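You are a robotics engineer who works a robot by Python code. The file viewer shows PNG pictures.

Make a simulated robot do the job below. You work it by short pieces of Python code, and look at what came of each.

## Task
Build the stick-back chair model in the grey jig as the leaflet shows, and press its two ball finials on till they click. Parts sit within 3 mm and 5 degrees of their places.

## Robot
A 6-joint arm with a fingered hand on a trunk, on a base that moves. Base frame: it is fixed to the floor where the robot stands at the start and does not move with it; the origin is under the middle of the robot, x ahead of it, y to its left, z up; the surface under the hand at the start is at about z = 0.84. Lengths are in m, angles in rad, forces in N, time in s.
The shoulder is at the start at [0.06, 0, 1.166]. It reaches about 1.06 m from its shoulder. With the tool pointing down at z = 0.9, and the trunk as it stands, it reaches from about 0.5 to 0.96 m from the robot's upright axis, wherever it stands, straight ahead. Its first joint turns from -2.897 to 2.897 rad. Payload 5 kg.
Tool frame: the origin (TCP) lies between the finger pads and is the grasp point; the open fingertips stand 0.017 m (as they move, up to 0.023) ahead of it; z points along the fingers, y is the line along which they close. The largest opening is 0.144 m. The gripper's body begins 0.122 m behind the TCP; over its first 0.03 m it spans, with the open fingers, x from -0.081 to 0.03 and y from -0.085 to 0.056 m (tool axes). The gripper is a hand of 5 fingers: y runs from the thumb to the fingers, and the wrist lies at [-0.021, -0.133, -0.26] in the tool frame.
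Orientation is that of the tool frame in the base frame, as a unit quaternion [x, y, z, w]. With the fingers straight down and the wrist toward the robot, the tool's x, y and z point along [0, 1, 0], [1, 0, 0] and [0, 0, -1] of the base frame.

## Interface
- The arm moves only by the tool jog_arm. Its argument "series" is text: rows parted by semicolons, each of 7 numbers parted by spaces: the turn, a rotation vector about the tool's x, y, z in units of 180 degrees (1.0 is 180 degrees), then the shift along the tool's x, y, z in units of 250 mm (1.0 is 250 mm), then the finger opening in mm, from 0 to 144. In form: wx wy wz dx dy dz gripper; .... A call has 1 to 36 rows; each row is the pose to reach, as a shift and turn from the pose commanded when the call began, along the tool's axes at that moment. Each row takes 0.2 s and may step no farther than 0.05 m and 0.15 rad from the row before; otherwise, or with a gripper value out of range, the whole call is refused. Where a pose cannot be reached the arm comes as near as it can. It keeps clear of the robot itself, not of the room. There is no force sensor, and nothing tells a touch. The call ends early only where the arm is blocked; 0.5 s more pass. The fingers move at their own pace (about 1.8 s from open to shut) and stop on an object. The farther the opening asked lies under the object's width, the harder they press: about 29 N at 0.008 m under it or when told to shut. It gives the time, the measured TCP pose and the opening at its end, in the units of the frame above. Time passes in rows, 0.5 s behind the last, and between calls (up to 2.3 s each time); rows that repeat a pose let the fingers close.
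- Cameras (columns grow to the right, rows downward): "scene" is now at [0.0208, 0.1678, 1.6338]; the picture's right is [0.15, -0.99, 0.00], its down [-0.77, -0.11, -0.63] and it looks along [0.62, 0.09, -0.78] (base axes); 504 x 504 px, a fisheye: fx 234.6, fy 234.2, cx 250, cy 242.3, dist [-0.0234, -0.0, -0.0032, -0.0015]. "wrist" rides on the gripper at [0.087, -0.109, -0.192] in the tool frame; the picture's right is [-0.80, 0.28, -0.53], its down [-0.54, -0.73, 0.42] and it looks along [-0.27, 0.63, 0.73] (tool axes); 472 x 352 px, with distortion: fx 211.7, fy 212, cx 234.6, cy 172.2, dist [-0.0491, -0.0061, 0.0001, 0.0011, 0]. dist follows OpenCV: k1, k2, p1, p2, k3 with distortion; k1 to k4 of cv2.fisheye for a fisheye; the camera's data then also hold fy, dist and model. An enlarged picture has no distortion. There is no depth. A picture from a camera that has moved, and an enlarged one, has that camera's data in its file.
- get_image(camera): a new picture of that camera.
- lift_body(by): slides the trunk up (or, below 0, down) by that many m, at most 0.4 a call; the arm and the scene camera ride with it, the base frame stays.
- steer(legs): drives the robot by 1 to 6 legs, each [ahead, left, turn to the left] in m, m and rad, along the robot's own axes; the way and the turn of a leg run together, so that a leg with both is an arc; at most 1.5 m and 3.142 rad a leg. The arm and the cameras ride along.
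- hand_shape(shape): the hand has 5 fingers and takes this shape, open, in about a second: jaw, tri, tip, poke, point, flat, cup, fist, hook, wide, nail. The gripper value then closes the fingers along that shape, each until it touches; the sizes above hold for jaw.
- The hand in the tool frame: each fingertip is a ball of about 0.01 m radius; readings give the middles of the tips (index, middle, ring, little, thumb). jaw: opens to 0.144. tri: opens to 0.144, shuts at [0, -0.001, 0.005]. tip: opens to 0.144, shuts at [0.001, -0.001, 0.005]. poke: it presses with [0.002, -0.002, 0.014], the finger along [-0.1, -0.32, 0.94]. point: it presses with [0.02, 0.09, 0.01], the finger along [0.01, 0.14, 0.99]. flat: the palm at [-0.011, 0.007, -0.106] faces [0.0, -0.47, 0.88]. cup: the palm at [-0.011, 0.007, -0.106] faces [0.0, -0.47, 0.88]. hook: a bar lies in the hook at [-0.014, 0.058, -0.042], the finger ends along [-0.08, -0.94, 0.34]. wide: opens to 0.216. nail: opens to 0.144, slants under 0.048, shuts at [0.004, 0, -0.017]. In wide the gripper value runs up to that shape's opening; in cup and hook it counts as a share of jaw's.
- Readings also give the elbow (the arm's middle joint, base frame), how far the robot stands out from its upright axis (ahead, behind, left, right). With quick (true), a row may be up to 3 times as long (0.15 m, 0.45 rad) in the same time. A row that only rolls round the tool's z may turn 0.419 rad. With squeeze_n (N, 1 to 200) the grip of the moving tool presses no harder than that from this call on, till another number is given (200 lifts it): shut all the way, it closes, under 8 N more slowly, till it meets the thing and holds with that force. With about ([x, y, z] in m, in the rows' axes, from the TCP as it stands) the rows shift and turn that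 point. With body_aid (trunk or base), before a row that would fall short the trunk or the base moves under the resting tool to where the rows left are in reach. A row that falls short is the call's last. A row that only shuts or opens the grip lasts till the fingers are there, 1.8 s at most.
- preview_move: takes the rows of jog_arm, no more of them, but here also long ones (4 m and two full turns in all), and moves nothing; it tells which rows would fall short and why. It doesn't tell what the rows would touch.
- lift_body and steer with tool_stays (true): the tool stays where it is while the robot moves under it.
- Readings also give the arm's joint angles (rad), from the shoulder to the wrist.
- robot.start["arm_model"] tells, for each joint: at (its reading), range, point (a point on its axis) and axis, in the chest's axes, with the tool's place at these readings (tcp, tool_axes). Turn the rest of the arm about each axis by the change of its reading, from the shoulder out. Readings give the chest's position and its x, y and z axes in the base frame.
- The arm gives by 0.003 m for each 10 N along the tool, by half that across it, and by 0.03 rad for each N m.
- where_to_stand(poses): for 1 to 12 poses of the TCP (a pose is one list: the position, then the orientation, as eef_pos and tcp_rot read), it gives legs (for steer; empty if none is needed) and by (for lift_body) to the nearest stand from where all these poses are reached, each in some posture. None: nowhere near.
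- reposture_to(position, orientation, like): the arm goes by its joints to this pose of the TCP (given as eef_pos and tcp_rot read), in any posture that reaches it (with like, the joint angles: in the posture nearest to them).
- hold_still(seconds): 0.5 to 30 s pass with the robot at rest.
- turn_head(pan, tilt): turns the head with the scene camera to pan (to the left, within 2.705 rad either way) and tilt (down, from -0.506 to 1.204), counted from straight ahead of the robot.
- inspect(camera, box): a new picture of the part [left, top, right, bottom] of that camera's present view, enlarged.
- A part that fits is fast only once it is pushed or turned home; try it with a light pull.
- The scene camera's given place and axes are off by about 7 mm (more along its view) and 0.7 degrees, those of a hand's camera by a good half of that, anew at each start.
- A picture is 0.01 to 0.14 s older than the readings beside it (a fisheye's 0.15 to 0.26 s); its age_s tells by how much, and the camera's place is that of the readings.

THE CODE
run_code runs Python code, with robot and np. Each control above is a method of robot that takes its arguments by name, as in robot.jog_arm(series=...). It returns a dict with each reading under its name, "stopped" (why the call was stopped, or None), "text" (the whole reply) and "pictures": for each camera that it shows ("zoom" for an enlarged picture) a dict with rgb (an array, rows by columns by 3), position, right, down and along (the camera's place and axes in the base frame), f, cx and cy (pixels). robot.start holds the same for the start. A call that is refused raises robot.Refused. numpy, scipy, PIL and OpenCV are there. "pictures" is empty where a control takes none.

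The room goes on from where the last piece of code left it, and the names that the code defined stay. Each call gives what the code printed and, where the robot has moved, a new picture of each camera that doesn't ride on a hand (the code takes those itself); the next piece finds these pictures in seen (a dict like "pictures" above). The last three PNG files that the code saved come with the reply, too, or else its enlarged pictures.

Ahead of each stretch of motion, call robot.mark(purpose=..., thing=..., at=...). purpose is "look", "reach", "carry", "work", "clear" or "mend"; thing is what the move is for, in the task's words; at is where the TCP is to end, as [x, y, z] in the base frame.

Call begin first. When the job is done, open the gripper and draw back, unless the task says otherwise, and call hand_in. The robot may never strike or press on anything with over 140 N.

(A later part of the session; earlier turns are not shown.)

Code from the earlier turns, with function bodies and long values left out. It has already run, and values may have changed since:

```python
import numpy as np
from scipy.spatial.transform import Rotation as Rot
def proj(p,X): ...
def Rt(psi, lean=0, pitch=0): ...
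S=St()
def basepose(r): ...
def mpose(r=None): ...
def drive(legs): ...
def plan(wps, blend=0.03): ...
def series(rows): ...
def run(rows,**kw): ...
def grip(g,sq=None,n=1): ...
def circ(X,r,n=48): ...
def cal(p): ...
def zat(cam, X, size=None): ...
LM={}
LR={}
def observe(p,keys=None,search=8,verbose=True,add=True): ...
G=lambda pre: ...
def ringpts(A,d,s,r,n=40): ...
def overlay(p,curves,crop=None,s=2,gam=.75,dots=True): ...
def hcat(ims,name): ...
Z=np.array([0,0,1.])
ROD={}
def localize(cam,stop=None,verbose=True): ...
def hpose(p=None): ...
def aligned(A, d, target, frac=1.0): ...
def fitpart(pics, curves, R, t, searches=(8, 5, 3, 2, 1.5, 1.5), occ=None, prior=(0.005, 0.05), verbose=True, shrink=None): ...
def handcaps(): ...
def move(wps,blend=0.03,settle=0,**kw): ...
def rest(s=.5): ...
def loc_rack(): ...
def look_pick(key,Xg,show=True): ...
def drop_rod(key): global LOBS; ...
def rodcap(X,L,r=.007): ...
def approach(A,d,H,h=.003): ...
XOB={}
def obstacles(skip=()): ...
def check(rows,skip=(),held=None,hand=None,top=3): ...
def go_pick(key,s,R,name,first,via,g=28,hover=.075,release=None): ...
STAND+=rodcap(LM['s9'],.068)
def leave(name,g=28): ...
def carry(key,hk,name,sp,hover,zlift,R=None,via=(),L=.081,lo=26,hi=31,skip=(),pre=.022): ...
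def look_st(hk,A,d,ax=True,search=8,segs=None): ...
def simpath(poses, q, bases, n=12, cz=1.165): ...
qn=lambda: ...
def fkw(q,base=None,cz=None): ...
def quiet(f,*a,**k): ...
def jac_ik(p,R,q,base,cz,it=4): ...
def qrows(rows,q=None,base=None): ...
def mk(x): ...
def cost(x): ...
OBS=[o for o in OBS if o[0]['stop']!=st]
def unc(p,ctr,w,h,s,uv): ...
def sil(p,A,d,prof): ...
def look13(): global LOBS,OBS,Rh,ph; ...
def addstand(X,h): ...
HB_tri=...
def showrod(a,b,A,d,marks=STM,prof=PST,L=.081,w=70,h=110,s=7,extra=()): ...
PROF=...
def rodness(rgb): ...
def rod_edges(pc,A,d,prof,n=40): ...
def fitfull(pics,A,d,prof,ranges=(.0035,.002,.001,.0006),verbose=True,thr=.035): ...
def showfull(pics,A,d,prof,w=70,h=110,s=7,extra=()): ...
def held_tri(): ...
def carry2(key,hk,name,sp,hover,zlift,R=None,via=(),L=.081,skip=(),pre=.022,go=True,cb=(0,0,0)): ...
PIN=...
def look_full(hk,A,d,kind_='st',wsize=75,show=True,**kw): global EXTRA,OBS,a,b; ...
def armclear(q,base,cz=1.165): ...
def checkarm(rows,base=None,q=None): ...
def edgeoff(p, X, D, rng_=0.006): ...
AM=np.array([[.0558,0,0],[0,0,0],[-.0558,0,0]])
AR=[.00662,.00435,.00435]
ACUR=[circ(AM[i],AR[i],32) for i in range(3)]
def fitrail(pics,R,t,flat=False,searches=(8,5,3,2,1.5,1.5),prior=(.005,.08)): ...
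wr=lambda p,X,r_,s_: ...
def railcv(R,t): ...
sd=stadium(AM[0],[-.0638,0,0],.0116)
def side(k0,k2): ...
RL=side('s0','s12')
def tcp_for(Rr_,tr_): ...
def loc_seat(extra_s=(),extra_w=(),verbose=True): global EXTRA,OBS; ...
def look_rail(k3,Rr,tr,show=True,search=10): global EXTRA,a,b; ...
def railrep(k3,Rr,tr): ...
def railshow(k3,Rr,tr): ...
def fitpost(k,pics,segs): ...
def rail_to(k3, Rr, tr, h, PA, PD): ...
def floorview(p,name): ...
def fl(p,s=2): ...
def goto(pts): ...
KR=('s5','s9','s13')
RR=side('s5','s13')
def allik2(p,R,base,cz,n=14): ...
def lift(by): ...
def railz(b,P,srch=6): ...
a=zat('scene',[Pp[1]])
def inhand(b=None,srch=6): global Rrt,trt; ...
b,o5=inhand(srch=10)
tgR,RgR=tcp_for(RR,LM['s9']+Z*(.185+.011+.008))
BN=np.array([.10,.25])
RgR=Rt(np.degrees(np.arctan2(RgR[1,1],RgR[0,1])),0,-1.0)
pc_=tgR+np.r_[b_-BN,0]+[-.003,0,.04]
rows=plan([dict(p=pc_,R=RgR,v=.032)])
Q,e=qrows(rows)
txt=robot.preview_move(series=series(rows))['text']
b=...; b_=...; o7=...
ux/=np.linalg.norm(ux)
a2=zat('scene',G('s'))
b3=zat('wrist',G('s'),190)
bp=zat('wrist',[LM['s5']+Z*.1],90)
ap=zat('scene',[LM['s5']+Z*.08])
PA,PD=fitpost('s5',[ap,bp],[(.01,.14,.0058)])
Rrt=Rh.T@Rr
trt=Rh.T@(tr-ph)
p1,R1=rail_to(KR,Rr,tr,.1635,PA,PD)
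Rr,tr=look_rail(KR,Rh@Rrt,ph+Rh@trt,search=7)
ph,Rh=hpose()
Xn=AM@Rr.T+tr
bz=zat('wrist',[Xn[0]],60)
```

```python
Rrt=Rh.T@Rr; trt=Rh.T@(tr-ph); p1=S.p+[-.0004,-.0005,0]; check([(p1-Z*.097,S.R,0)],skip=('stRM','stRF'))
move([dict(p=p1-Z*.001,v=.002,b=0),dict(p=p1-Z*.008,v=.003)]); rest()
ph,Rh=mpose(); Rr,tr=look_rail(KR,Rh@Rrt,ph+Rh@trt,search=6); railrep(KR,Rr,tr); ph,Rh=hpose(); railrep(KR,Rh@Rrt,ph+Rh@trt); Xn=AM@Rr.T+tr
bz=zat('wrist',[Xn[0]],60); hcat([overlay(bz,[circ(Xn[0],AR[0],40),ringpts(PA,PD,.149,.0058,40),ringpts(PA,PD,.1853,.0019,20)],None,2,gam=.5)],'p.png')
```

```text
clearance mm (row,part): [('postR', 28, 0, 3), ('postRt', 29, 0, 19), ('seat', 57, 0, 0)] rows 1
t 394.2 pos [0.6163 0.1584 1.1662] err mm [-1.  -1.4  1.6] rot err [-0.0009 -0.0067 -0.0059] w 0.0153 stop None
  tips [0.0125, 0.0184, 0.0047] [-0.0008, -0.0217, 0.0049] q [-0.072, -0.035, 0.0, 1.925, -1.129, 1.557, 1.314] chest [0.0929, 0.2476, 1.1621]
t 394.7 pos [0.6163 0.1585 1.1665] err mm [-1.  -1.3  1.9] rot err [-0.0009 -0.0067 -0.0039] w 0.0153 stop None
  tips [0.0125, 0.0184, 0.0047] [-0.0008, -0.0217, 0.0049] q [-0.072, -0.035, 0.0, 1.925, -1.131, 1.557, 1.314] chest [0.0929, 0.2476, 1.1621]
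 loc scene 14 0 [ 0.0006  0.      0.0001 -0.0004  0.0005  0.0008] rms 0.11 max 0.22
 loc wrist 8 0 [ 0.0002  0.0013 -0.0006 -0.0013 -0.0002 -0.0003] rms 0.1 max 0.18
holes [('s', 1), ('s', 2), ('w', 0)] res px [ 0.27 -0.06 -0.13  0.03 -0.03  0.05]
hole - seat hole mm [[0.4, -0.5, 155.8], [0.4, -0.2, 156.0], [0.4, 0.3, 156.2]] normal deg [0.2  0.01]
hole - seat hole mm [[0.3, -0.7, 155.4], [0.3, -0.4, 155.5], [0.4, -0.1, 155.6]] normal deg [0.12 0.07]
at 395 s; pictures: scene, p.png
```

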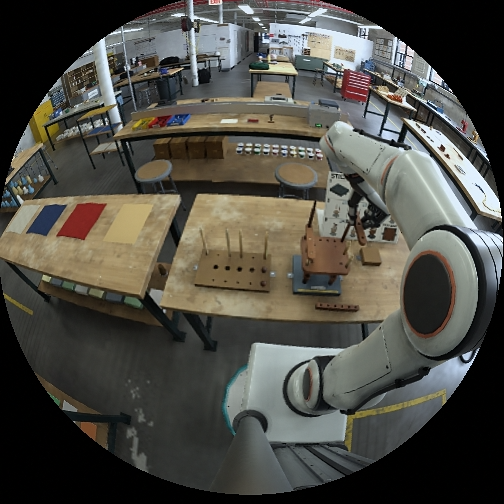

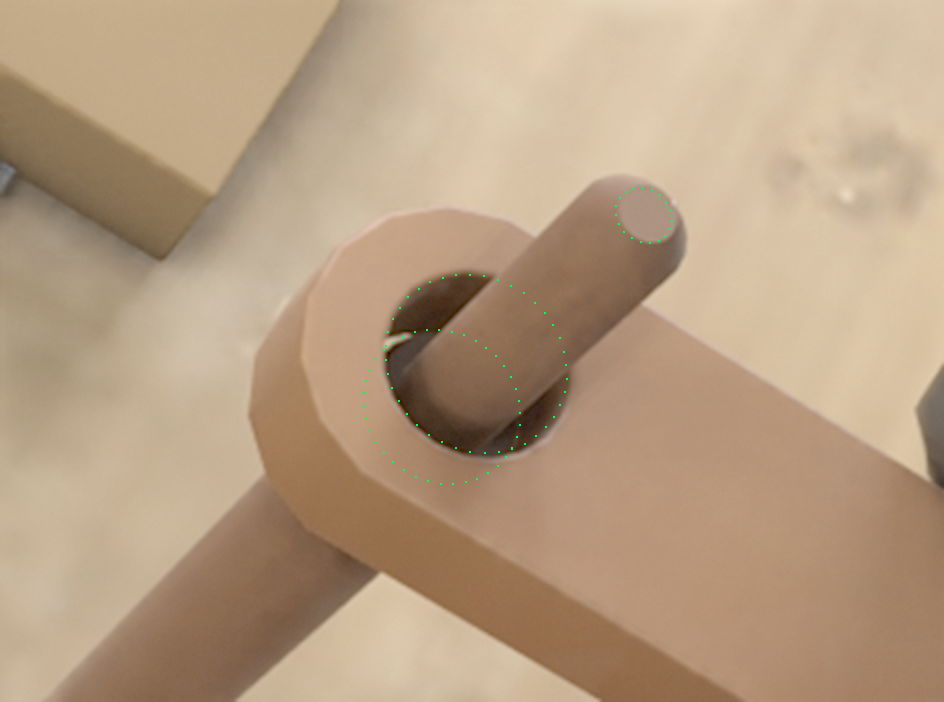

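```python
move([dict(p=S.p+[-.0004,.0003,-(.156-.083)],v=.011)]); rest()
ph,Rh=mpose(); HIDE0=True; Rr,tr=look_rail(KR,Rh@Rrt,ph+Rh@trt,search=6); railrep(KR,Rr,tr)
R2,t2=fitpart([a,b],ACUR+[sd],Rr,tr,searches=(4,3,2,1.5,1.5),prior=(.002,.02),occ=handcaps()+[(LM['s5'],LM['s5']+Z*.184,.007)]); railrep(KR,R2,t2); railshow(KR,R2,t2)
```

```text
t 396.5 pos [0.6156 0.1598 1.092 ] err mm [-1.3 -0.3  0.4] rot err [-0.001  -0.0047 -0.0039] w 0.0153 stop None
  tips [0.0125, 0.0184, 0.0047] [-0.0008, -0.0217, 0.0049] q [-0.075, 0.03, 0.0, 2.042, -1.105, 1.381, 1.504] chest [0.093, 0.2476, 1.1621]
t 397.0 pos [0.6155 0.1598 1.0924] err mm [-1.4 -0.3  0.8] rot err [-0.0009 -0.0067 -0.0039] w 0.0153 stop None
  tips [0.0125, 0.0184, 0.0047] [-0.0008, -0.0217, 0.0049] q [-0.075, 0.028, 0.0, 2.042, -1.103, 1.382, 1.503] chest [0.0929, 0.2476, 1.1621]
 loc scene 15 0 [ 0.0008  0.0003  0.0001 -0.0003  0.0002  0.0002] rms 0.16 max 0.33
 loc wrist 9 0 [ 0.0003  0.002   0.     -0.0009 -0.      0.0002] rms 0.19 max 0.34
holes [('s', 1), ('s', 2), ('w', 0)] res px [ 0.32 -0.09 -0.15  0.04 -0.04  0.06]
hole - seat hole mm [[0.1, 0.4, 83.0], [0.1, 0.7, 83.1], [0.2, 1.1, 83.2]] normal deg [0.12 0.01]
part inliers [('s', 168, 0.81), ('w', 114, 0.62)]
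hole - seat hole mm [[0.3, 0.5, 82.7], [0.3, 0.7, 82.9], [0.3, 1.0, 83.0]] normal deg [ 0.12 -1.43]
at 397 s; pictures: scene, o.png
```

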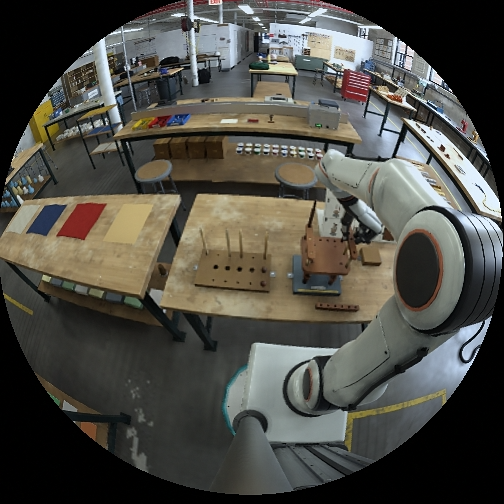

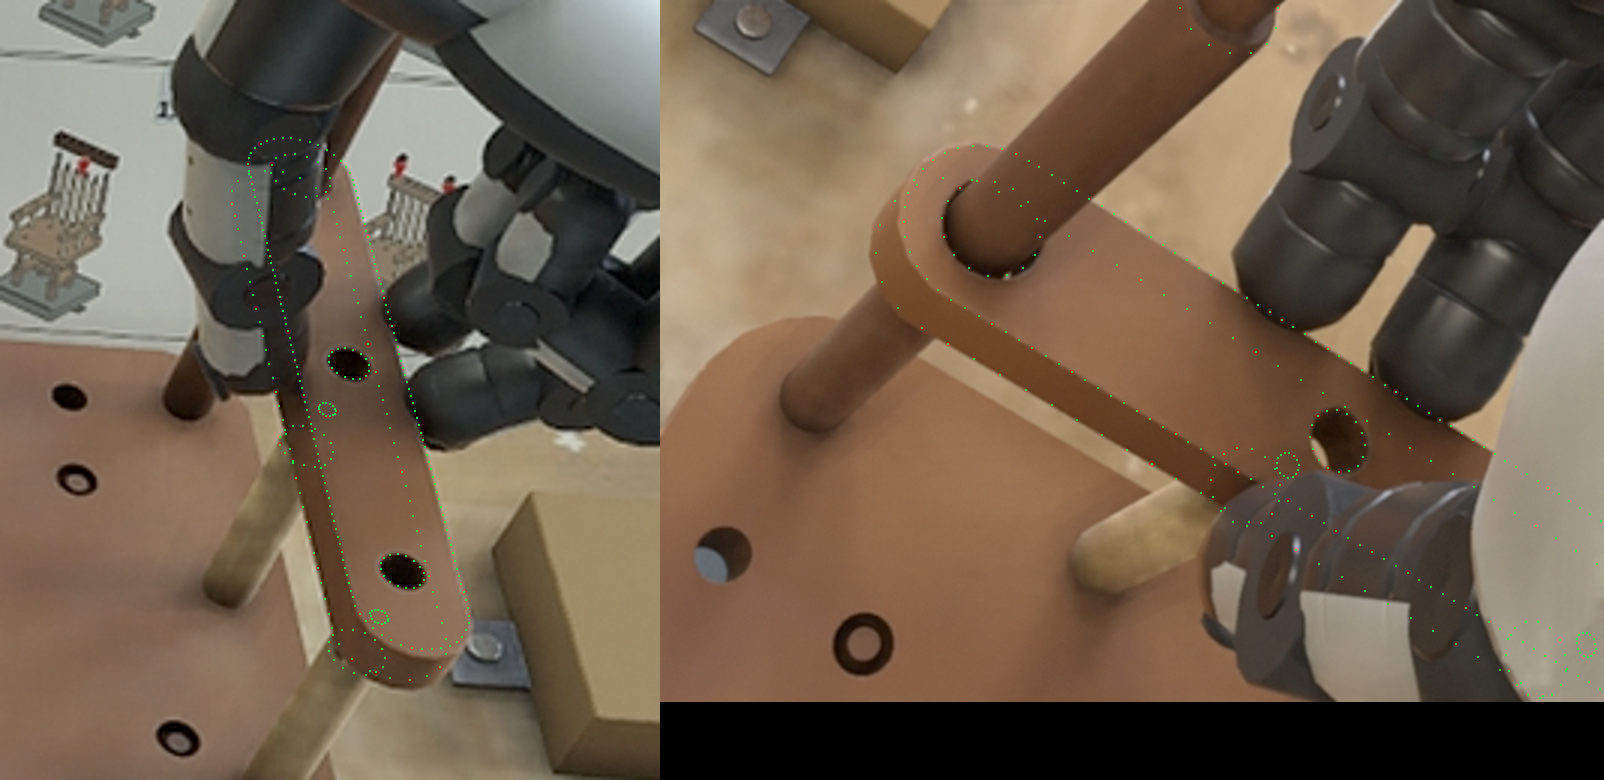

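```python
Rr,tr=R2,t2; ph,Rh=hpose(); Rrt=Rh.T@Rr; trt=Rh.T@(tr-ph); p1=S.p+[0,-.0003,0]
move([dict(p=p1-Z*.003,v=.003,b=0),dict(p=p1-Z*.009,v=.003,b=0),dict(p=p1-Z*.0178,v=.004)]); rest()
ph,Rh=mpose(); Rr,tr=look_rail(KR,Rh@Rrt,ph+Rh@trt,search=5)
R2,t2=fitpart([a,b],ACUR+[sd],Rr,tr,searches=(4,3,2,1.5,1.5),prior=(.002,.02),occ=handcaps()+[(LM['s5'],LM['s5']+Z*.184,.007)]); railrep(KR,R2,t2); railshow(KR,R2,t2)
```

```text
t 398.7 pos [0.6154 0.1589 1.0763] err mm [-1.5 -0.9  2.5] rot err [-0.0009 -0.0067 -0.0039] w 0.0154 stop None
  tips [0.0114, 0.0187, 0.0055] [-0.0001, -0.0215, 0.0051] q [-0.072, 0.049, 0.0, 2.061, -1.103, 1.342, 1.545] chest [0.0928, 0.2476, 1.1622]
t 399.2 pos [0.6159 0.1591 1.0768] err mm [-1.  -0.7  3. ] rot err [-0.0009 -0.0067 -0.0039] w 0.0154 stop None
  tips [0.0116, 0.0178, 0.0044] [-0.0001, -0.0215, 0.0051] q [-0.073, 0.049, 0.0, 2.063, -1.103, 1.342, 1.546] chest [0.0928, 0.2476, 1.1621]
 loc scene 15 0 [ 0.0012  0.0004  0.0001 -0.0007 -0.0001 -0.0015] rms 0.08 max 0.21
 loc wrist 9 0 [ 0.0009  0.0027 -0.0007 -0.0003 -0.0009 -0.0016] rms 0.17 max 0.27
holes [('s', 1), ('s', 2), ('w', 0), ('w', 1)] res px [ 0.17  0.05 -0.04  0.2  -0.35 -0.2   0.3   0.18]
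part inliers [('s', 164, 0.84), ('w', 107, 0.69)]
hole - seat hole mm [[1.3, -1.4, 67.3], [1.3, -0.1, 67.5], [1.2, 1.2, 67.8]] normal deg [ 0.26 -1.21]
at 399 s; pictures: scene, o.png
```

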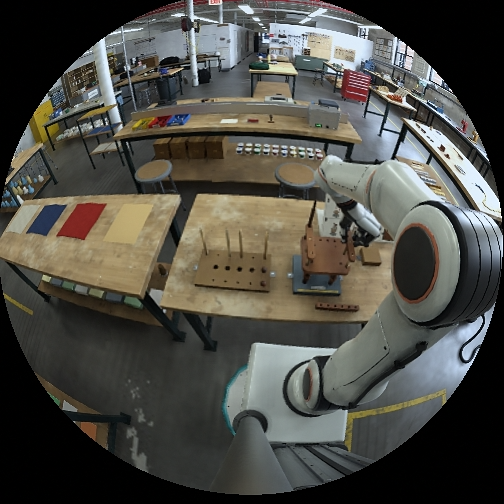

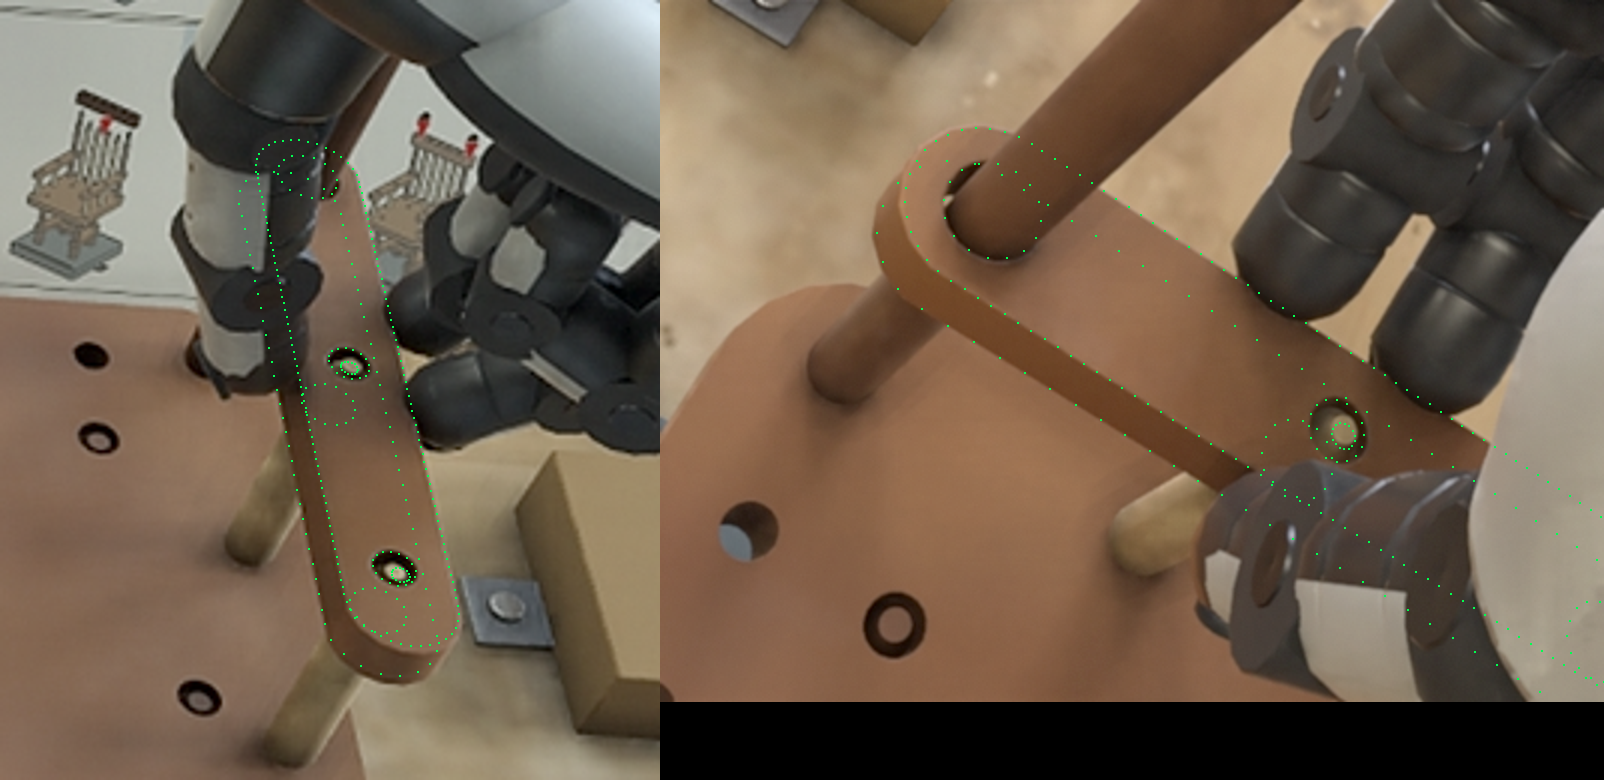

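```python
Q=Rot.from_euler('z',1.0,degrees=True).as_matrix()
move([dict(p=S.p+[-.0008,0,-.0012],R=Q@S.R,v=.0015)])
robot.mark(purpose='clear',thing='second arm rail',at=[.60,.17,1.13]); grip(36,n=1)
XOB['railR']=(LM['s5']+Z*.06,LM['s13']+Z*.06-RR[:,0]*.008,.0125); STAND.append(XOB['railR'])
print({k:ROD[k] for k in ROD})
# plan the spindle picks and placings
for hk in ('s1','s2','s3','s4'):
    for psi in (-40,-26,-10,4,20,35,50):
        R_=Rt(psi); p_=LM[hk]+Z*.141-R_@PIN
        c=quiet(lambda: None); S0=(S.p,S.R); S.p,S.R=p_,R_; c=quiet(check,[(p_,R_,0)]); S.p,S.R=S0; print(hk,psi,round(c*1000),end=' | ')
    print()
```

```text
t 400.2 pos [0.6158 0.16   1.0777] err mm [-0.3  0.2  5.1] rot err [ 0.0051 -0.0064 -0.0033] w 0.0158 stop None
  tips [0.0116, 0.0178, 0.0044] [0.0004, -0.0225, 0.005] q [-0.068, 0.04, 0.0, 2.072, -1.094, 1.323, 1.538] chest [0.0927, 0.2477, 1.1622]
t 401.9 pos [0.6153 0.1594 1.0733] err mm [-0.8 -0.4  0.7] rot err [ 0.005  -0.0044 -0.0033] w 0.0366 stop None
  tips [0.013, 0.028, 0.0052] [0.0003, -0.03, 0.0038] q [-0.068, 0.042, 0.0, 2.075, -1.093, 1.318, 1.541] chest [0.0929, 0.2476, 1.1621]
{'sp0': array([0.6478, 0.4441, 0.8601]), 'sp1': array([0.6407, 0.5393, 0.8601]), 'sp2': array([0.6371, 0.5869, 0.8601]), 'sp3': array([0.63  , 0.6821, 0.8601])}
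s1 -40 4 | s1 -26 10 | s1 -10 16 | s1 4 12 | s1 20 5 | s1 35 -2 | s1 50 -9 | 
s2 -40 16 | s2 -26 21 | s2 -10 17 | s2 4 24 | s2 20 25 | s2 35 19 | s2 50 12 | 
s3 -40 0 | s3 -26 4 | s3 -10 10 | s3 4 13 | s3 20 15 | s3 35 21 | s3 50 21 | 
s4 -40 -9 | s4 -26 -3 | s4 -10 5 | s4 4 7 | s4 20 8 | s4 35 9 | s4 50 2 |
at 402 s; pictures: scene
```

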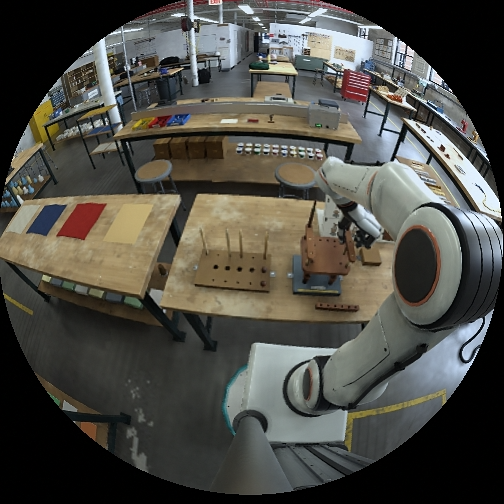

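```python
PROF['sp']=[(0,.0019),(.0032,.00365),(.016,.00365),(.016,.0047),(.018,.0058),(.163,.0058),(.165,.0047),(.165,.00365),(.179,.00365),(.182,.0019)]
PIN=np.array([0.0003,0.002,0.005]); PBIAS=np.zeros(3); pm_,_=mpose(); S.p=pm_-[0,.001,.001]
RS1=Rt(-22); SPH=.142
Xg=go_pick('sp0',SPH,RS1,'first spindle',[dict(p=S.p+[-.003,0,.04],v=.02,b=.015)],[dict(p=[.585,.20,1.19],R=Rt(-70),b=.05),dict(p=[.60,.37,1.20],R=Rt(-35),g=30,b=.06)],g=30,hover=.075)
if Xg is not None:
    EXTRA=list(STAND); e=look_pick('sp0',Xg)
    b=zat('wrist',[LM['s9']+Z*.06],130); cv=railcv(RR,LM['s9']+Z*.0665)+railcv(RL,LM['s8']+Z*.0665); hcat([overlay(b,cv,None,2)],'p.png')
```

```text
clearance mm (row,part): [('railR', 1, 0, 0), ('stRMt', 8, 0, 0), ('stRM', 13, 0, 0)] rows 17
NOT RUN
at 402 s; pictures: none, as the robot has not moved
```

```python
def go_pick(key,s,R,name,first,via,g=30,hover=.075,skip=()):
    Xg=ROD[key]+Z*s; tgt=Xg-R@PIN+PBIAS
    wp=first+via+[dict(p=tgt+Z*hover,R=R,g=g,b=.025),dict(p=tgt+Z*.03,v=.028,b=0),dict(p=tgt,v=.016)]
    rows=plan(wp); c=check(rows,skip=(key,)+tuple(skip)); ca=checkarm(rows)
    if c<.002 or ca<.01: print('NOT RUN'); return None
    robot.mark(purpose='reach',thing=name,at=list(tgt)); run(rows); rest(); return Xg
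Xg=go_pick('sp0',SPH,RS1,'first spindle',[dict(p=S.p+[-.003,0,.04],v=.02,b=.015)],[dict(p=[.585,.20,1.19],R=Rt(-70),b=.05),dict(p=[.60,.37,1.20],R=Rt(-35),g=30,b=.06)],skip=('railR',))
if Xg is not None:
    EXTRA=list(STAND); e=look_pick('sp0',Xg)
    b=zat('wrist',[LM['s9']+Z*.06],130); cv=railcv(RR,LM['s9']+Z*.0665)+railcv(RL,LM['s8']+Z*.0665); hcat([overlay(b,cv,None,2)],'p.png')
```

```text
clearance mm (row,part): [('stRMt', 8, 0, 0), ('stRM', 13, 0, 0), ('postLt', 22, 7, 3)] rows 17
arm clearance (0.072, 'postLt', 3, 0) ik err 0.0 max step 0.12 j4 2.03 2.14 min|j6| 0.77 end [-0.54  0.15  0.    2.14 -1.12  0.77  1.44]
t 405.8 pos [0.6458 0.4468 1.0088] err mm [-0.   2.3  1.7] rot err [ 0.0011 -0.0017 -0.0031] w 0.0307 stop None
  tips [0.013, 0.0247, 0.0056] [0.0004, -0.0256, 0.0041] q [-0.538, 0.143, 0.0, 2.135, -1.114, 0.771, 1.431] chest [0.0928, 0.2498, 1.1636]
t 406.3 pos [0.646  0.4469 1.0089] err mm [0.2 2.4 1.8] rot err [ 0.0011 -0.0017 -0.0031] w 0.0307 stop None
  tips [0.013, 0.0247, 0.0056] [0.0004, -0.0256, 0.0041] q [-0.538, 0.143, 0.0, 2.135, -1.115, 0.771, 1.433] chest [0.0929, 0.2498, 1.1636]
scene 406.3 sp1(1.6,1.9;-0.4) sp2(1.3,1.9;-0.1)
wrist 406.3 sp0(1.9,2.2;-0.4) sp2(-1.0,-1.5;+0.1) sp3(-3.8,-4.8;+0.1)
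 loc scene 4 2 [ 0.0007  0.0003  0.0001 -0.0007  0.0005  0.0001] rms 0.08 max 0.15
 loc wrist 4 3 [-0.0003  0.0016 -0.0003 -0.0005 -0.0002 -0.0003] rms 0.08 max 0.21
hand - cmd mm [0.755  0.5013 0.9434] [ 0.0001 -0.0062 -0.0035]
rod - pinch mm [-0.7843 -0.4947 -0.9556] tool [-0.7566 -0.5447  0.9507] | wrist line says [-1.09 -0.63  0.  ] 0.89
use [-1.0731 -0.6613 -0.9549] tool [-1.02   -0.7491  0.9482]
at 406 s; pictures: scene, o.png, p.png
```

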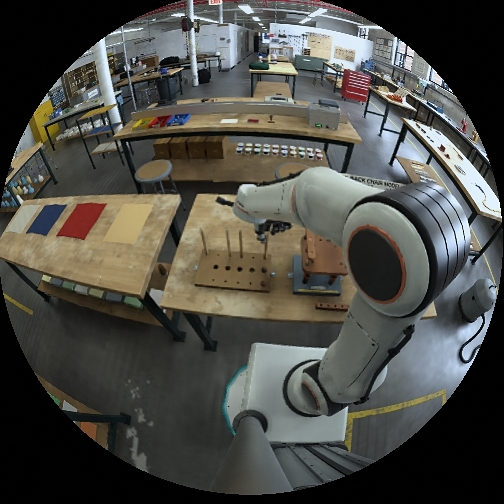

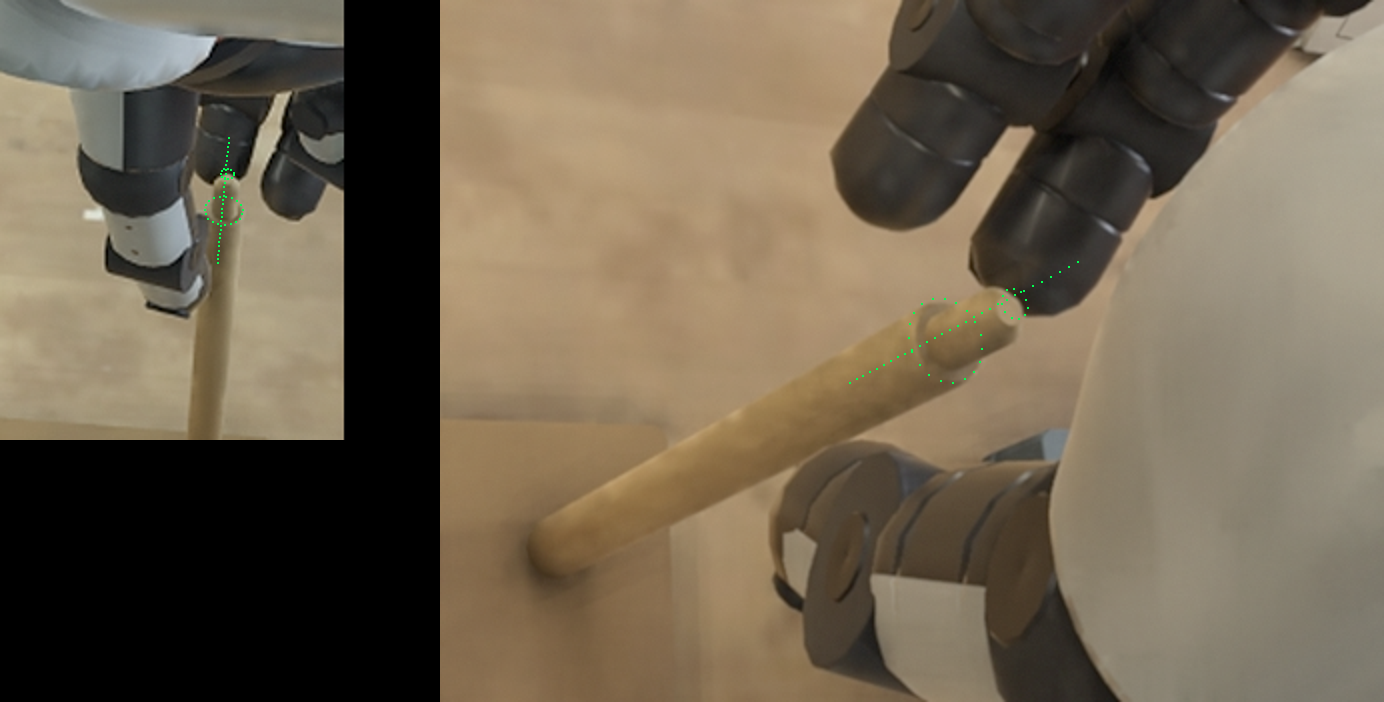

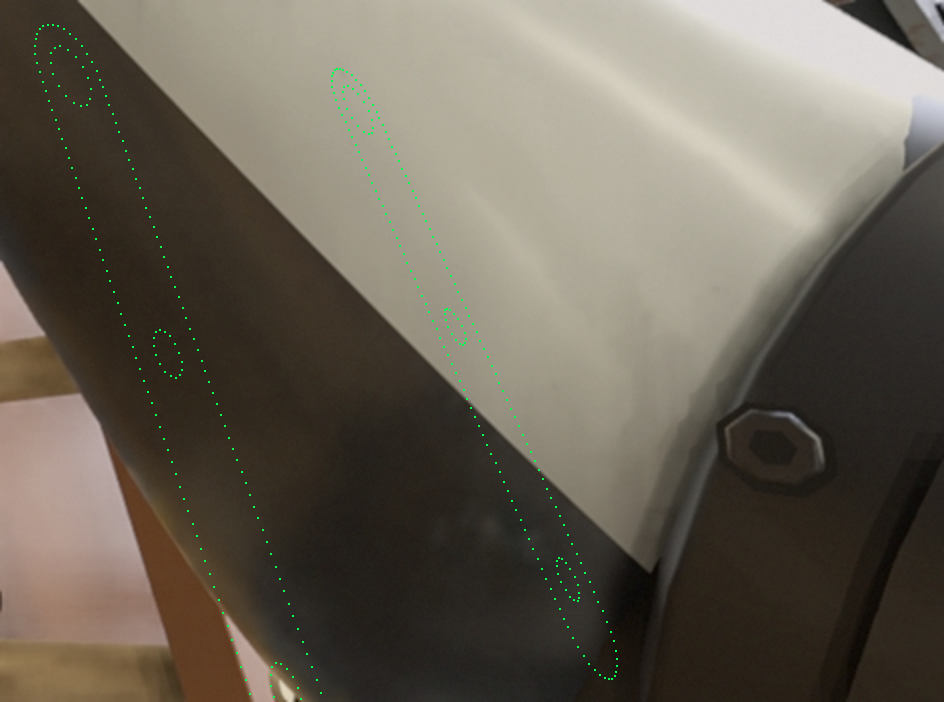

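```python
p1=S.p+e*.5-Z*.002; r=run([(p1,S.R,S.g)]+[(p1,S.R,0)]*3,squeeze_n=6); print(np.array(r['fingertips'])[[0,1,4]])
if held_tri():
    robot.mark(purpose='carry',thing='first spindle',at=list(LM['s1']+Z*.146))
    move([dict(p=S.p+Z*.018,v=.008,b=0),dict(p=S.p+Z*.035,v=.014)]); rest(); held_tri()
    ph,Rh=mpose(); A=ph+Rh@PIN-Z*.157; drop_rod('sp0'); a=zat('scene',[A+Z*.09]); b=zat('wrist',[A+Z*.1],110); loc_rack()
    H=A-Z*.02; A,d=fitfull([a,b],A,Z,PROF['sp'],ranges=(.006,.0035,.002,.001,.0006)); showfull([a,b],A,d,PROF['sp'],w=70,h=200,s=5); ph,Rh=hpose(); print(Rh.T@(A-ph),Rh.T@d)
```

```text
t 408.4 pos [0.647  0.4478 1.0077] err mm [1.7 3.6 2.6] rot err [ 0.0011 -0.0017 -0.0031] w 0.0036 stop None
  tips [0.0125, 0.0104, 0.0063] [0.0012, -0.0127, 0.0044] q [-0.538, 0.145, 0.0, 2.136, -1.119, 0.768, 1.44] chest [0.0929, 0.2498, 1.1636]
[[ 0.0125  0.0104  0.0063]
 [-0.013   0.0087  0.0057]
 [ 0.0012 -0.0127  0.0044]]
tri depth mm 22.2
t 409.7 pos [0.6467 0.445  1.0441] err mm [1.4 0.8 4. ] rot err [ 0.0022 -0.0033 -0.0031] w 0.0037 stop None
  tips [0.0117, 0.0098, 0.0051] [0.0012, -0.0127, 0.0044] q [-0.538, 0.089, 0.0, 2.107, -1.056, 0.833, 1.316] chest [0.0928, 0.2498, 1.1636]
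t 410.2 pos [0.6468 0.445  1.0439] err mm [1.5 0.8 3.8] rot err [ 0.0011 -0.0017 -0.0031] w 0.0035 stop None
  tips [0.0117, 0.0098, 0.0051] [0.0009, -0.0127, 0.0037] q [-0.536, 0.091, 0.0, 2.105, -1.056, 0.831, 1.316] chest [0.0928, 0.2498, 1.1636]
tri depth mm 21.9
scene 410.2 sp1(1.5,2.1;-0.5) sp2(1.4,1.9;-0.2)
wrist 410.2 sp2(-1.1,-1.8;+0.3) sp3(-2.7,-3.6;+0.3)
 loc scene 4 2 [ 0.0008  0.0003  0.0001 -0.0007  0.0004  0.0002] rms 0.09 max 0.19
 loc wrist 4 2 [-0.0014  0.0016  0.0007 -0.0006 -0.     -0.0003] rms 0.08 max 0.17
hand - cmd mm [1.6044 0.2403 0.6051] [ 0.0002 -0.0061 -0.0036]
full fit tilt [ 0.53 -0.15] pts [(224, 263), (295, 327)] inl 0.79 dr [-0.05  0.04]
[-0.0002  0.      0.1624] [ 0.0035  0.015  -0.9999]
at 410 s; pictures: scene, o.png
```

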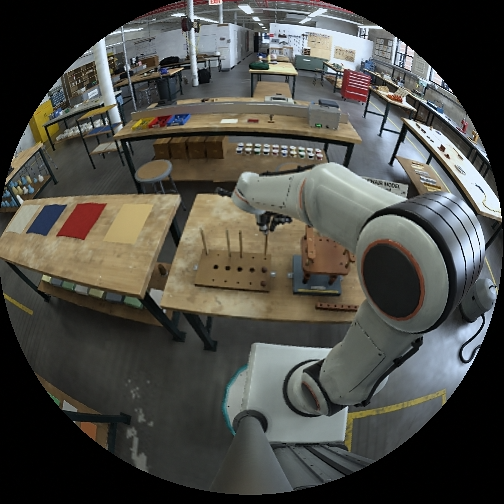

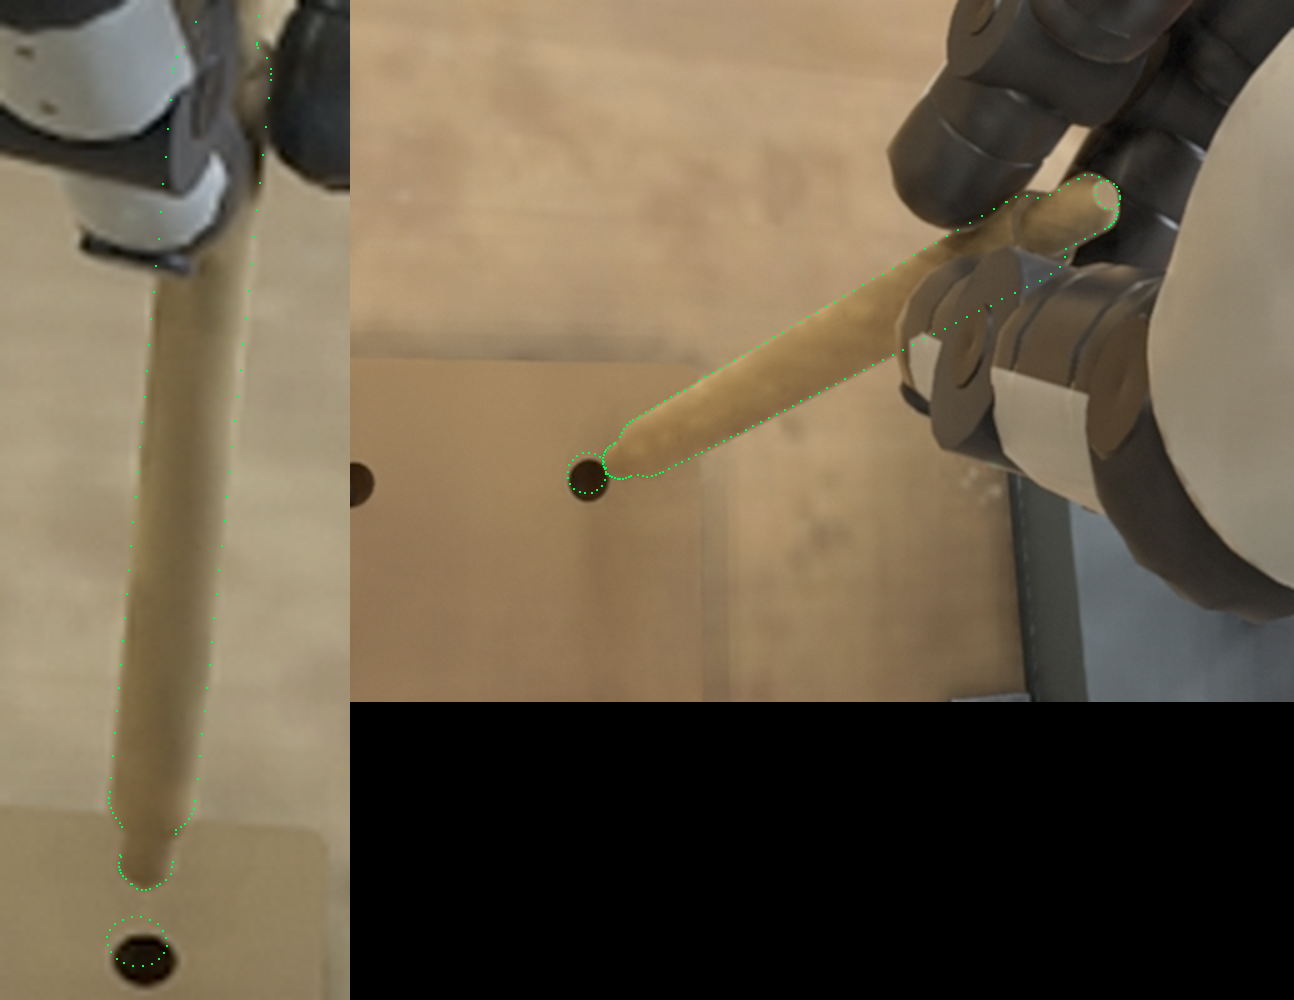

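```python
At=Rh.T@(A-ph); dt=Rh.T@d; S.p=ph.copy()
def carry_sp(hk,name,psi,hover=.007,first=(),go=True,cb=(0,0,0)):
    H=LM[hk]; R=Rt(psi); dw=R@dt; R=Rot.from_rotvec(np.cross(dw,Z)).as_matrix()@R; tgt=H+Z*hover-R@At+cb
    held=(At+dt*.004,At+dt*.178,.0058); zt=1.0865+At[2]; p0=S.p.copy()
    wp=list(first)+[dict(p=[p0[0]-.005,p0[1]-.005,zt-.01],v=.042,b=.06),dict(p=[.622,.335,zt+.004],R=R,v=.04,b=.03),dict(p=[tgt[0]-.022,min(tgt[1],.272),zt],v=.035,b=.02),dict(p=tgt+Z*.03,v=.03,b=.015),dict(p=tgt,v=.012)]
    rows=plan(wp); c=check(rows,held=held,hand=HB_shut,top=4); ca=checkarm(rows)
    if c<.0005 or ca<.01 or not go: print('NOT RUN'); return None
    robot.mark(purpose='carry',thing=name,at=list(tgt-Z*(hover+.016))); run(rows); rest(); return H
HB_shut=[([0,-.0135,.004],[0,-.032,-.024],.0105),([0,-.032,-.024],[0,-.05,-.069],.014),HB_tri[2],([.012,.009,.005],[.012,.025,-.02],.0102),([.012,.025,-.02],[.011,.043,-.045],.0125),([.011,.043,-.045],[.009,.048,-.105],.0125),([-.012,.009,.005],[-.013,.025,-.02],.0102),([-.013,.025,-.02],[-.014,.043,-.045],.0125),([-.014,.043,-.045],[-.015,.05,-.105],.0125)]+HB_tri[9:]
H=carry_sp('s1','first spindle',-22)
if H is not None:
    ph,Rh=mpose(); A,d=look_full('s1',ph+Rh@At,Rh@dt,'sp',wsize=110,w=90,h=220,s=4)
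```

```text
clearance mm (row,part): [('seat', 5, 14, 20), ('postLt', 9, 13, 3), ('railL', 10, 13, 20), ('postL', 14, 14, 3)] rows 15
arm clearance (0.131, 'postLt', 4, 0) ik err 0.0 max step 0.12 j4 1.85 2.1 min|j6| 0.83 end [-0.13 -0.19  0.    2.07 -0.71  0.85  0.6 ]
t 413.6 pos [0.6557 0.2783 1.1725] err mm [-1.2  0.7  0.7] rot err [ 0.0031 -0.0036 -0.003 ] w 0.0043 stop None
  tips [0.0124, 0.0088, 0.0045] [-0.0001, -0.0122, 0.0026] q [-0.14, -0.199, 0.0, 2.077, -0.714, 0.855, 0.602] chest [0.0932, 0.2484, 1.1628]
t 414.1 pos [0.6557 0.2788 1.1727] err mm [-1.2  1.2  0.9] rot err [ 0.0031 -0.0036 -0.003 ] w 0.0043 stop None
  tips [0.0124, 0.0088, 0.0045] [-0.0001, -0.0122, 0.0026] q [-0.14, -0.199, 0.0, 2.077, -0.716, 0.855, 0.604] chest [0.0932, 0.2484, 1.1628]
 loc scene 18 0 [ 0.002   0.0016  0.0007  0.0015 -0.0006  0.0009] rms 0.23 max 0.63
 loc wrist 3 0 [ 0.0004  0.0005  0.     -0.0005  0.0002 -0.0004] rms 0.09 max 0.16
full fit tilt [ 1.23 -2.7 ] pts [(151, 289), (192, 343)] inl 0.76 dr [-0.03 -0.  ]
foot - hole mm [-5.   8.   6.6]
at 414 s; pictures: scene, o.png
```

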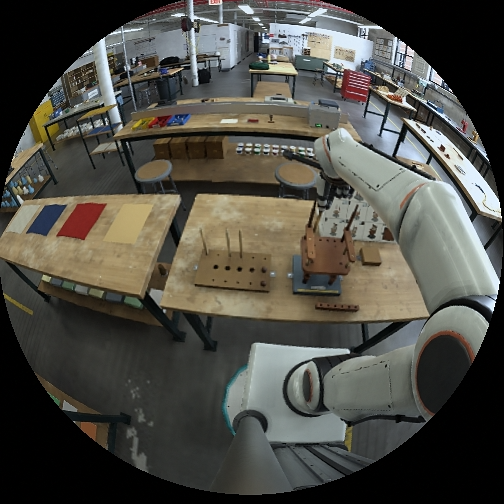

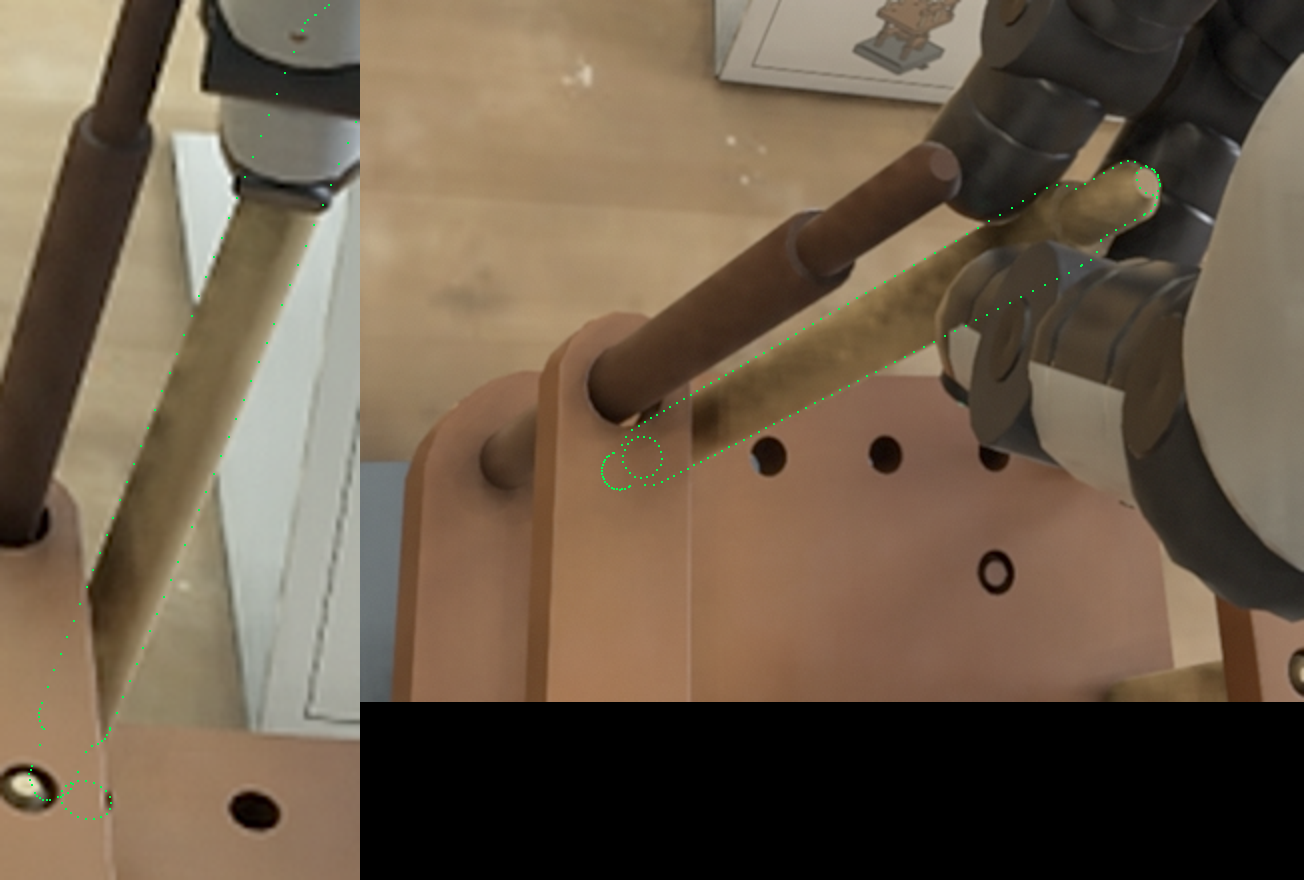

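```python
st=S.last['time']
for p,k,uv in OBS:
    if p['stop']==st: print(p['cam'][0],k,(uv-proj(cal(p),LM[k])[0]).round(2),end='; ')
a2=zat('scene',[LM['s8'],LM['s9'],LM['s3']+Z*.1]); cv=railcv(RR,LM['s9']+Z*.0665)+railcv(RL,LM['s8']+Z*.0665)+[ringpts(LM[k],Z,s,r_,16) for k in('s0','s5') for s,r_ in [(.149,.0058),(.185,.0018)]]+[circ(LM[k],LR[k],16) for k in ('s1','s2','s3','s4','s6','s7','s10','s11')]
hcat([overlay(a2,cv,([LM['s8'],LM['s9'],LM['s3']+Z*.1],420,420),3)],'o.png')
```

```text
s s2 [-0.12 -0.32]; s s3 [-0.03 -0.18]; s s4 [-0.26 -0.24]; s s2 [0.23 0.08]; s s3 [0.36 0.17]; s s4 [0.27 0.25]; s c0 [0.2  0.01]; s c1 [ 0.14 -0.01]; s c2 [0.1  0.05]; s c3 [0.08 0.06]; s c4 [-0.02  0.11]; s c5 [-0.02  0.17]; s s7 [-0.42 -0.09]; s s10 [-0.25 -0.46]; s s11 [-0.63 -0.38]; s s7 [0.13 0.33]; s s10 [0.09 0.09]; s s11 [-0.1   0.16]; w s11 [-0.04 -0.01]; w s2 [-0.13 -0.01]; w s3 [0.16 0.01];
at 414 s; pictures: o.png
```

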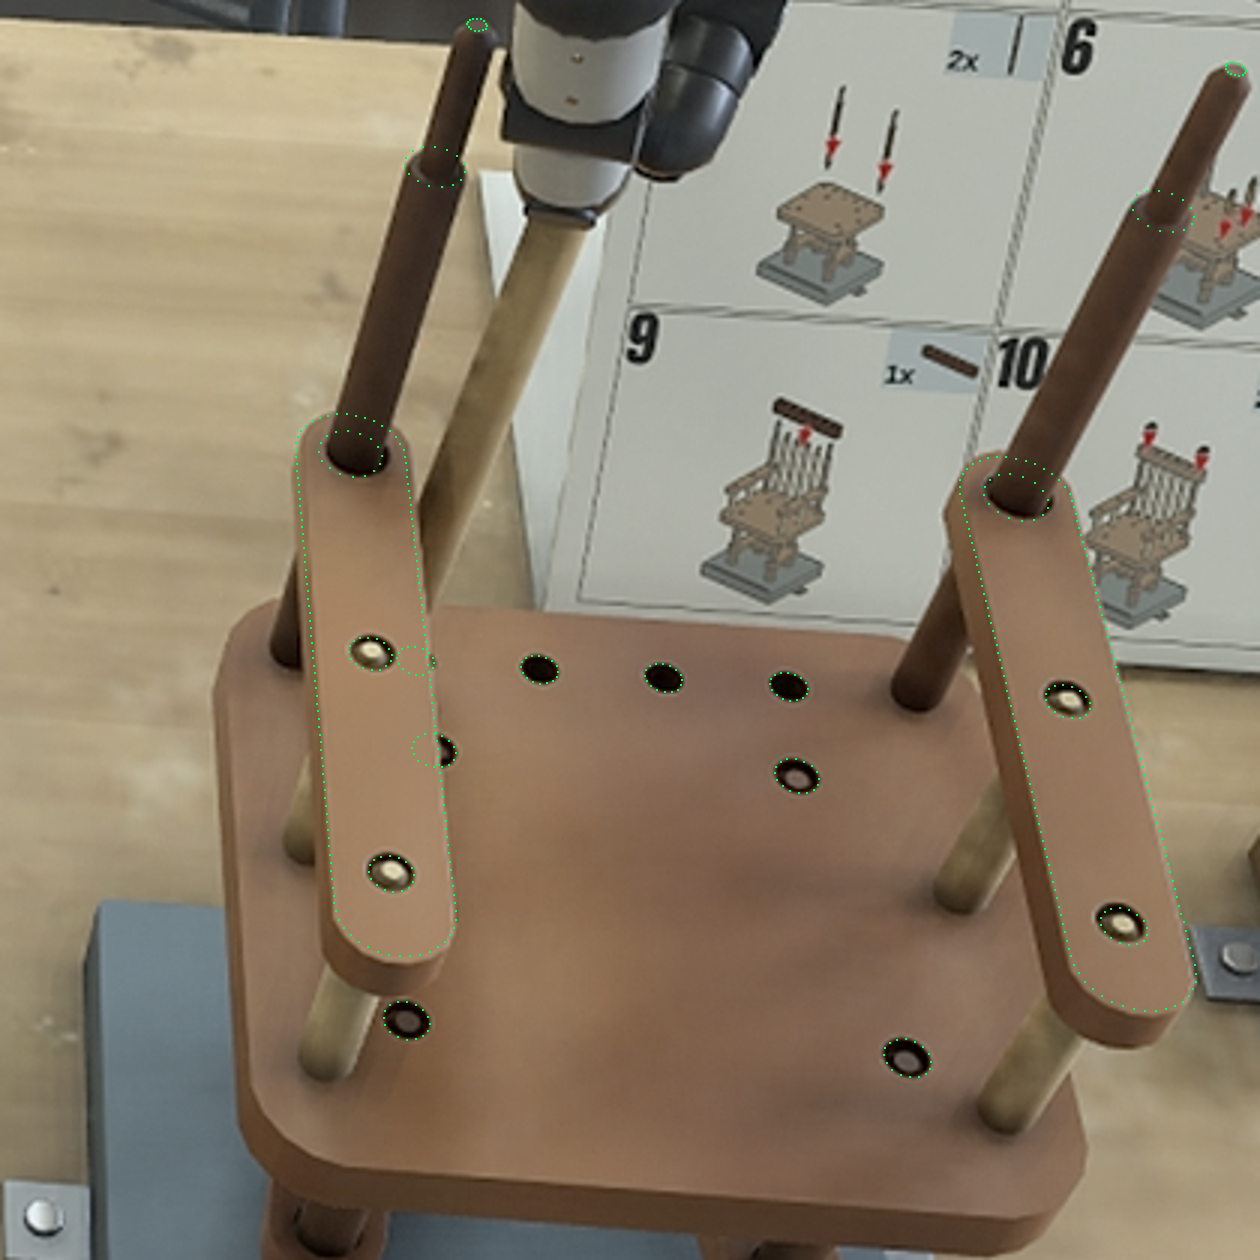

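```python
ph,Rh=hpose(); At=Rh.T@(A-ph); dt=Rh.T@d; print(At,dt)
p_,R_=aligned(A,d,H+Z*.003); check([(p_,R_,0),(p_-Z*.017,R_,0)],hand=HB_shut)
approach(A,d,H,.003)
ph,Rh=mpose(); A,d=look_full('s1',ph+Rh@At,Rh@dt,'sp',wsize=110,w=90,h=220,s=4); ph,Rh=hpose(); print(Rh.T@(A-ph),Rh.T@d)
```

```text
[ 0.0052 -0.0069  0.1621] [-0.029   0.0594 -0.9978]
clearance mm (row,part): [('postL', 9, 1, 3), ('postLt', 10, 0, 3), ('postRt', 46, 1, 12)] rows 2
t 415.1 pos [0.655  0.2792 1.1696] err mm [-3.5  1.9  1.3] rot err [ 0.0038  0.0009 -0.0022] w 0.0043 stop None
  tips [0.0124, 0.0088, 0.0045] [-0.0001, -0.0122, 0.0026] q [-0.173, -0.199, 0.0, 2.094, -0.81, 0.855, 0.684] chest [0.0933, 0.2485, 1.1628]
t 415.6 pos [0.655  0.2792 1.1698] err mm [-3.5  1.9  1.5] rot err [ 0.0049 -0.0007 -0.0022] w 0.0043 stop None
  tips [0.0124, 0.0088, 0.0045] [-0.0001, -0.0122, 0.0026] q [-0.173, -0.199, 0.0, 2.094, -0.808, 0.855, 0.682] chest [0.0932, 0.2485, 1.1628]
 loc scene 18 0 [ 0.002   0.0016  0.0006  0.0015 -0.0005  0.001 ] rms 0.23 max 0.62
 loc wrist 3 0 [ 0.0006  0.0009 -0.0011 -0.0016  0.0002 -0.0013] rms 0.12 max 0.18
full fit tilt [ 0.12 -0.16] pts [(121, 284), (200, 343)] inl 0.79 dr [-0.03  0.  ]
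foot - hole mm [-1.   0.8  3.1]
[ 0.0053 -0.0067  0.162 ] [-0.0298  0.0574 -0.9979]
at 416 s; pictures: scene, o.png
```

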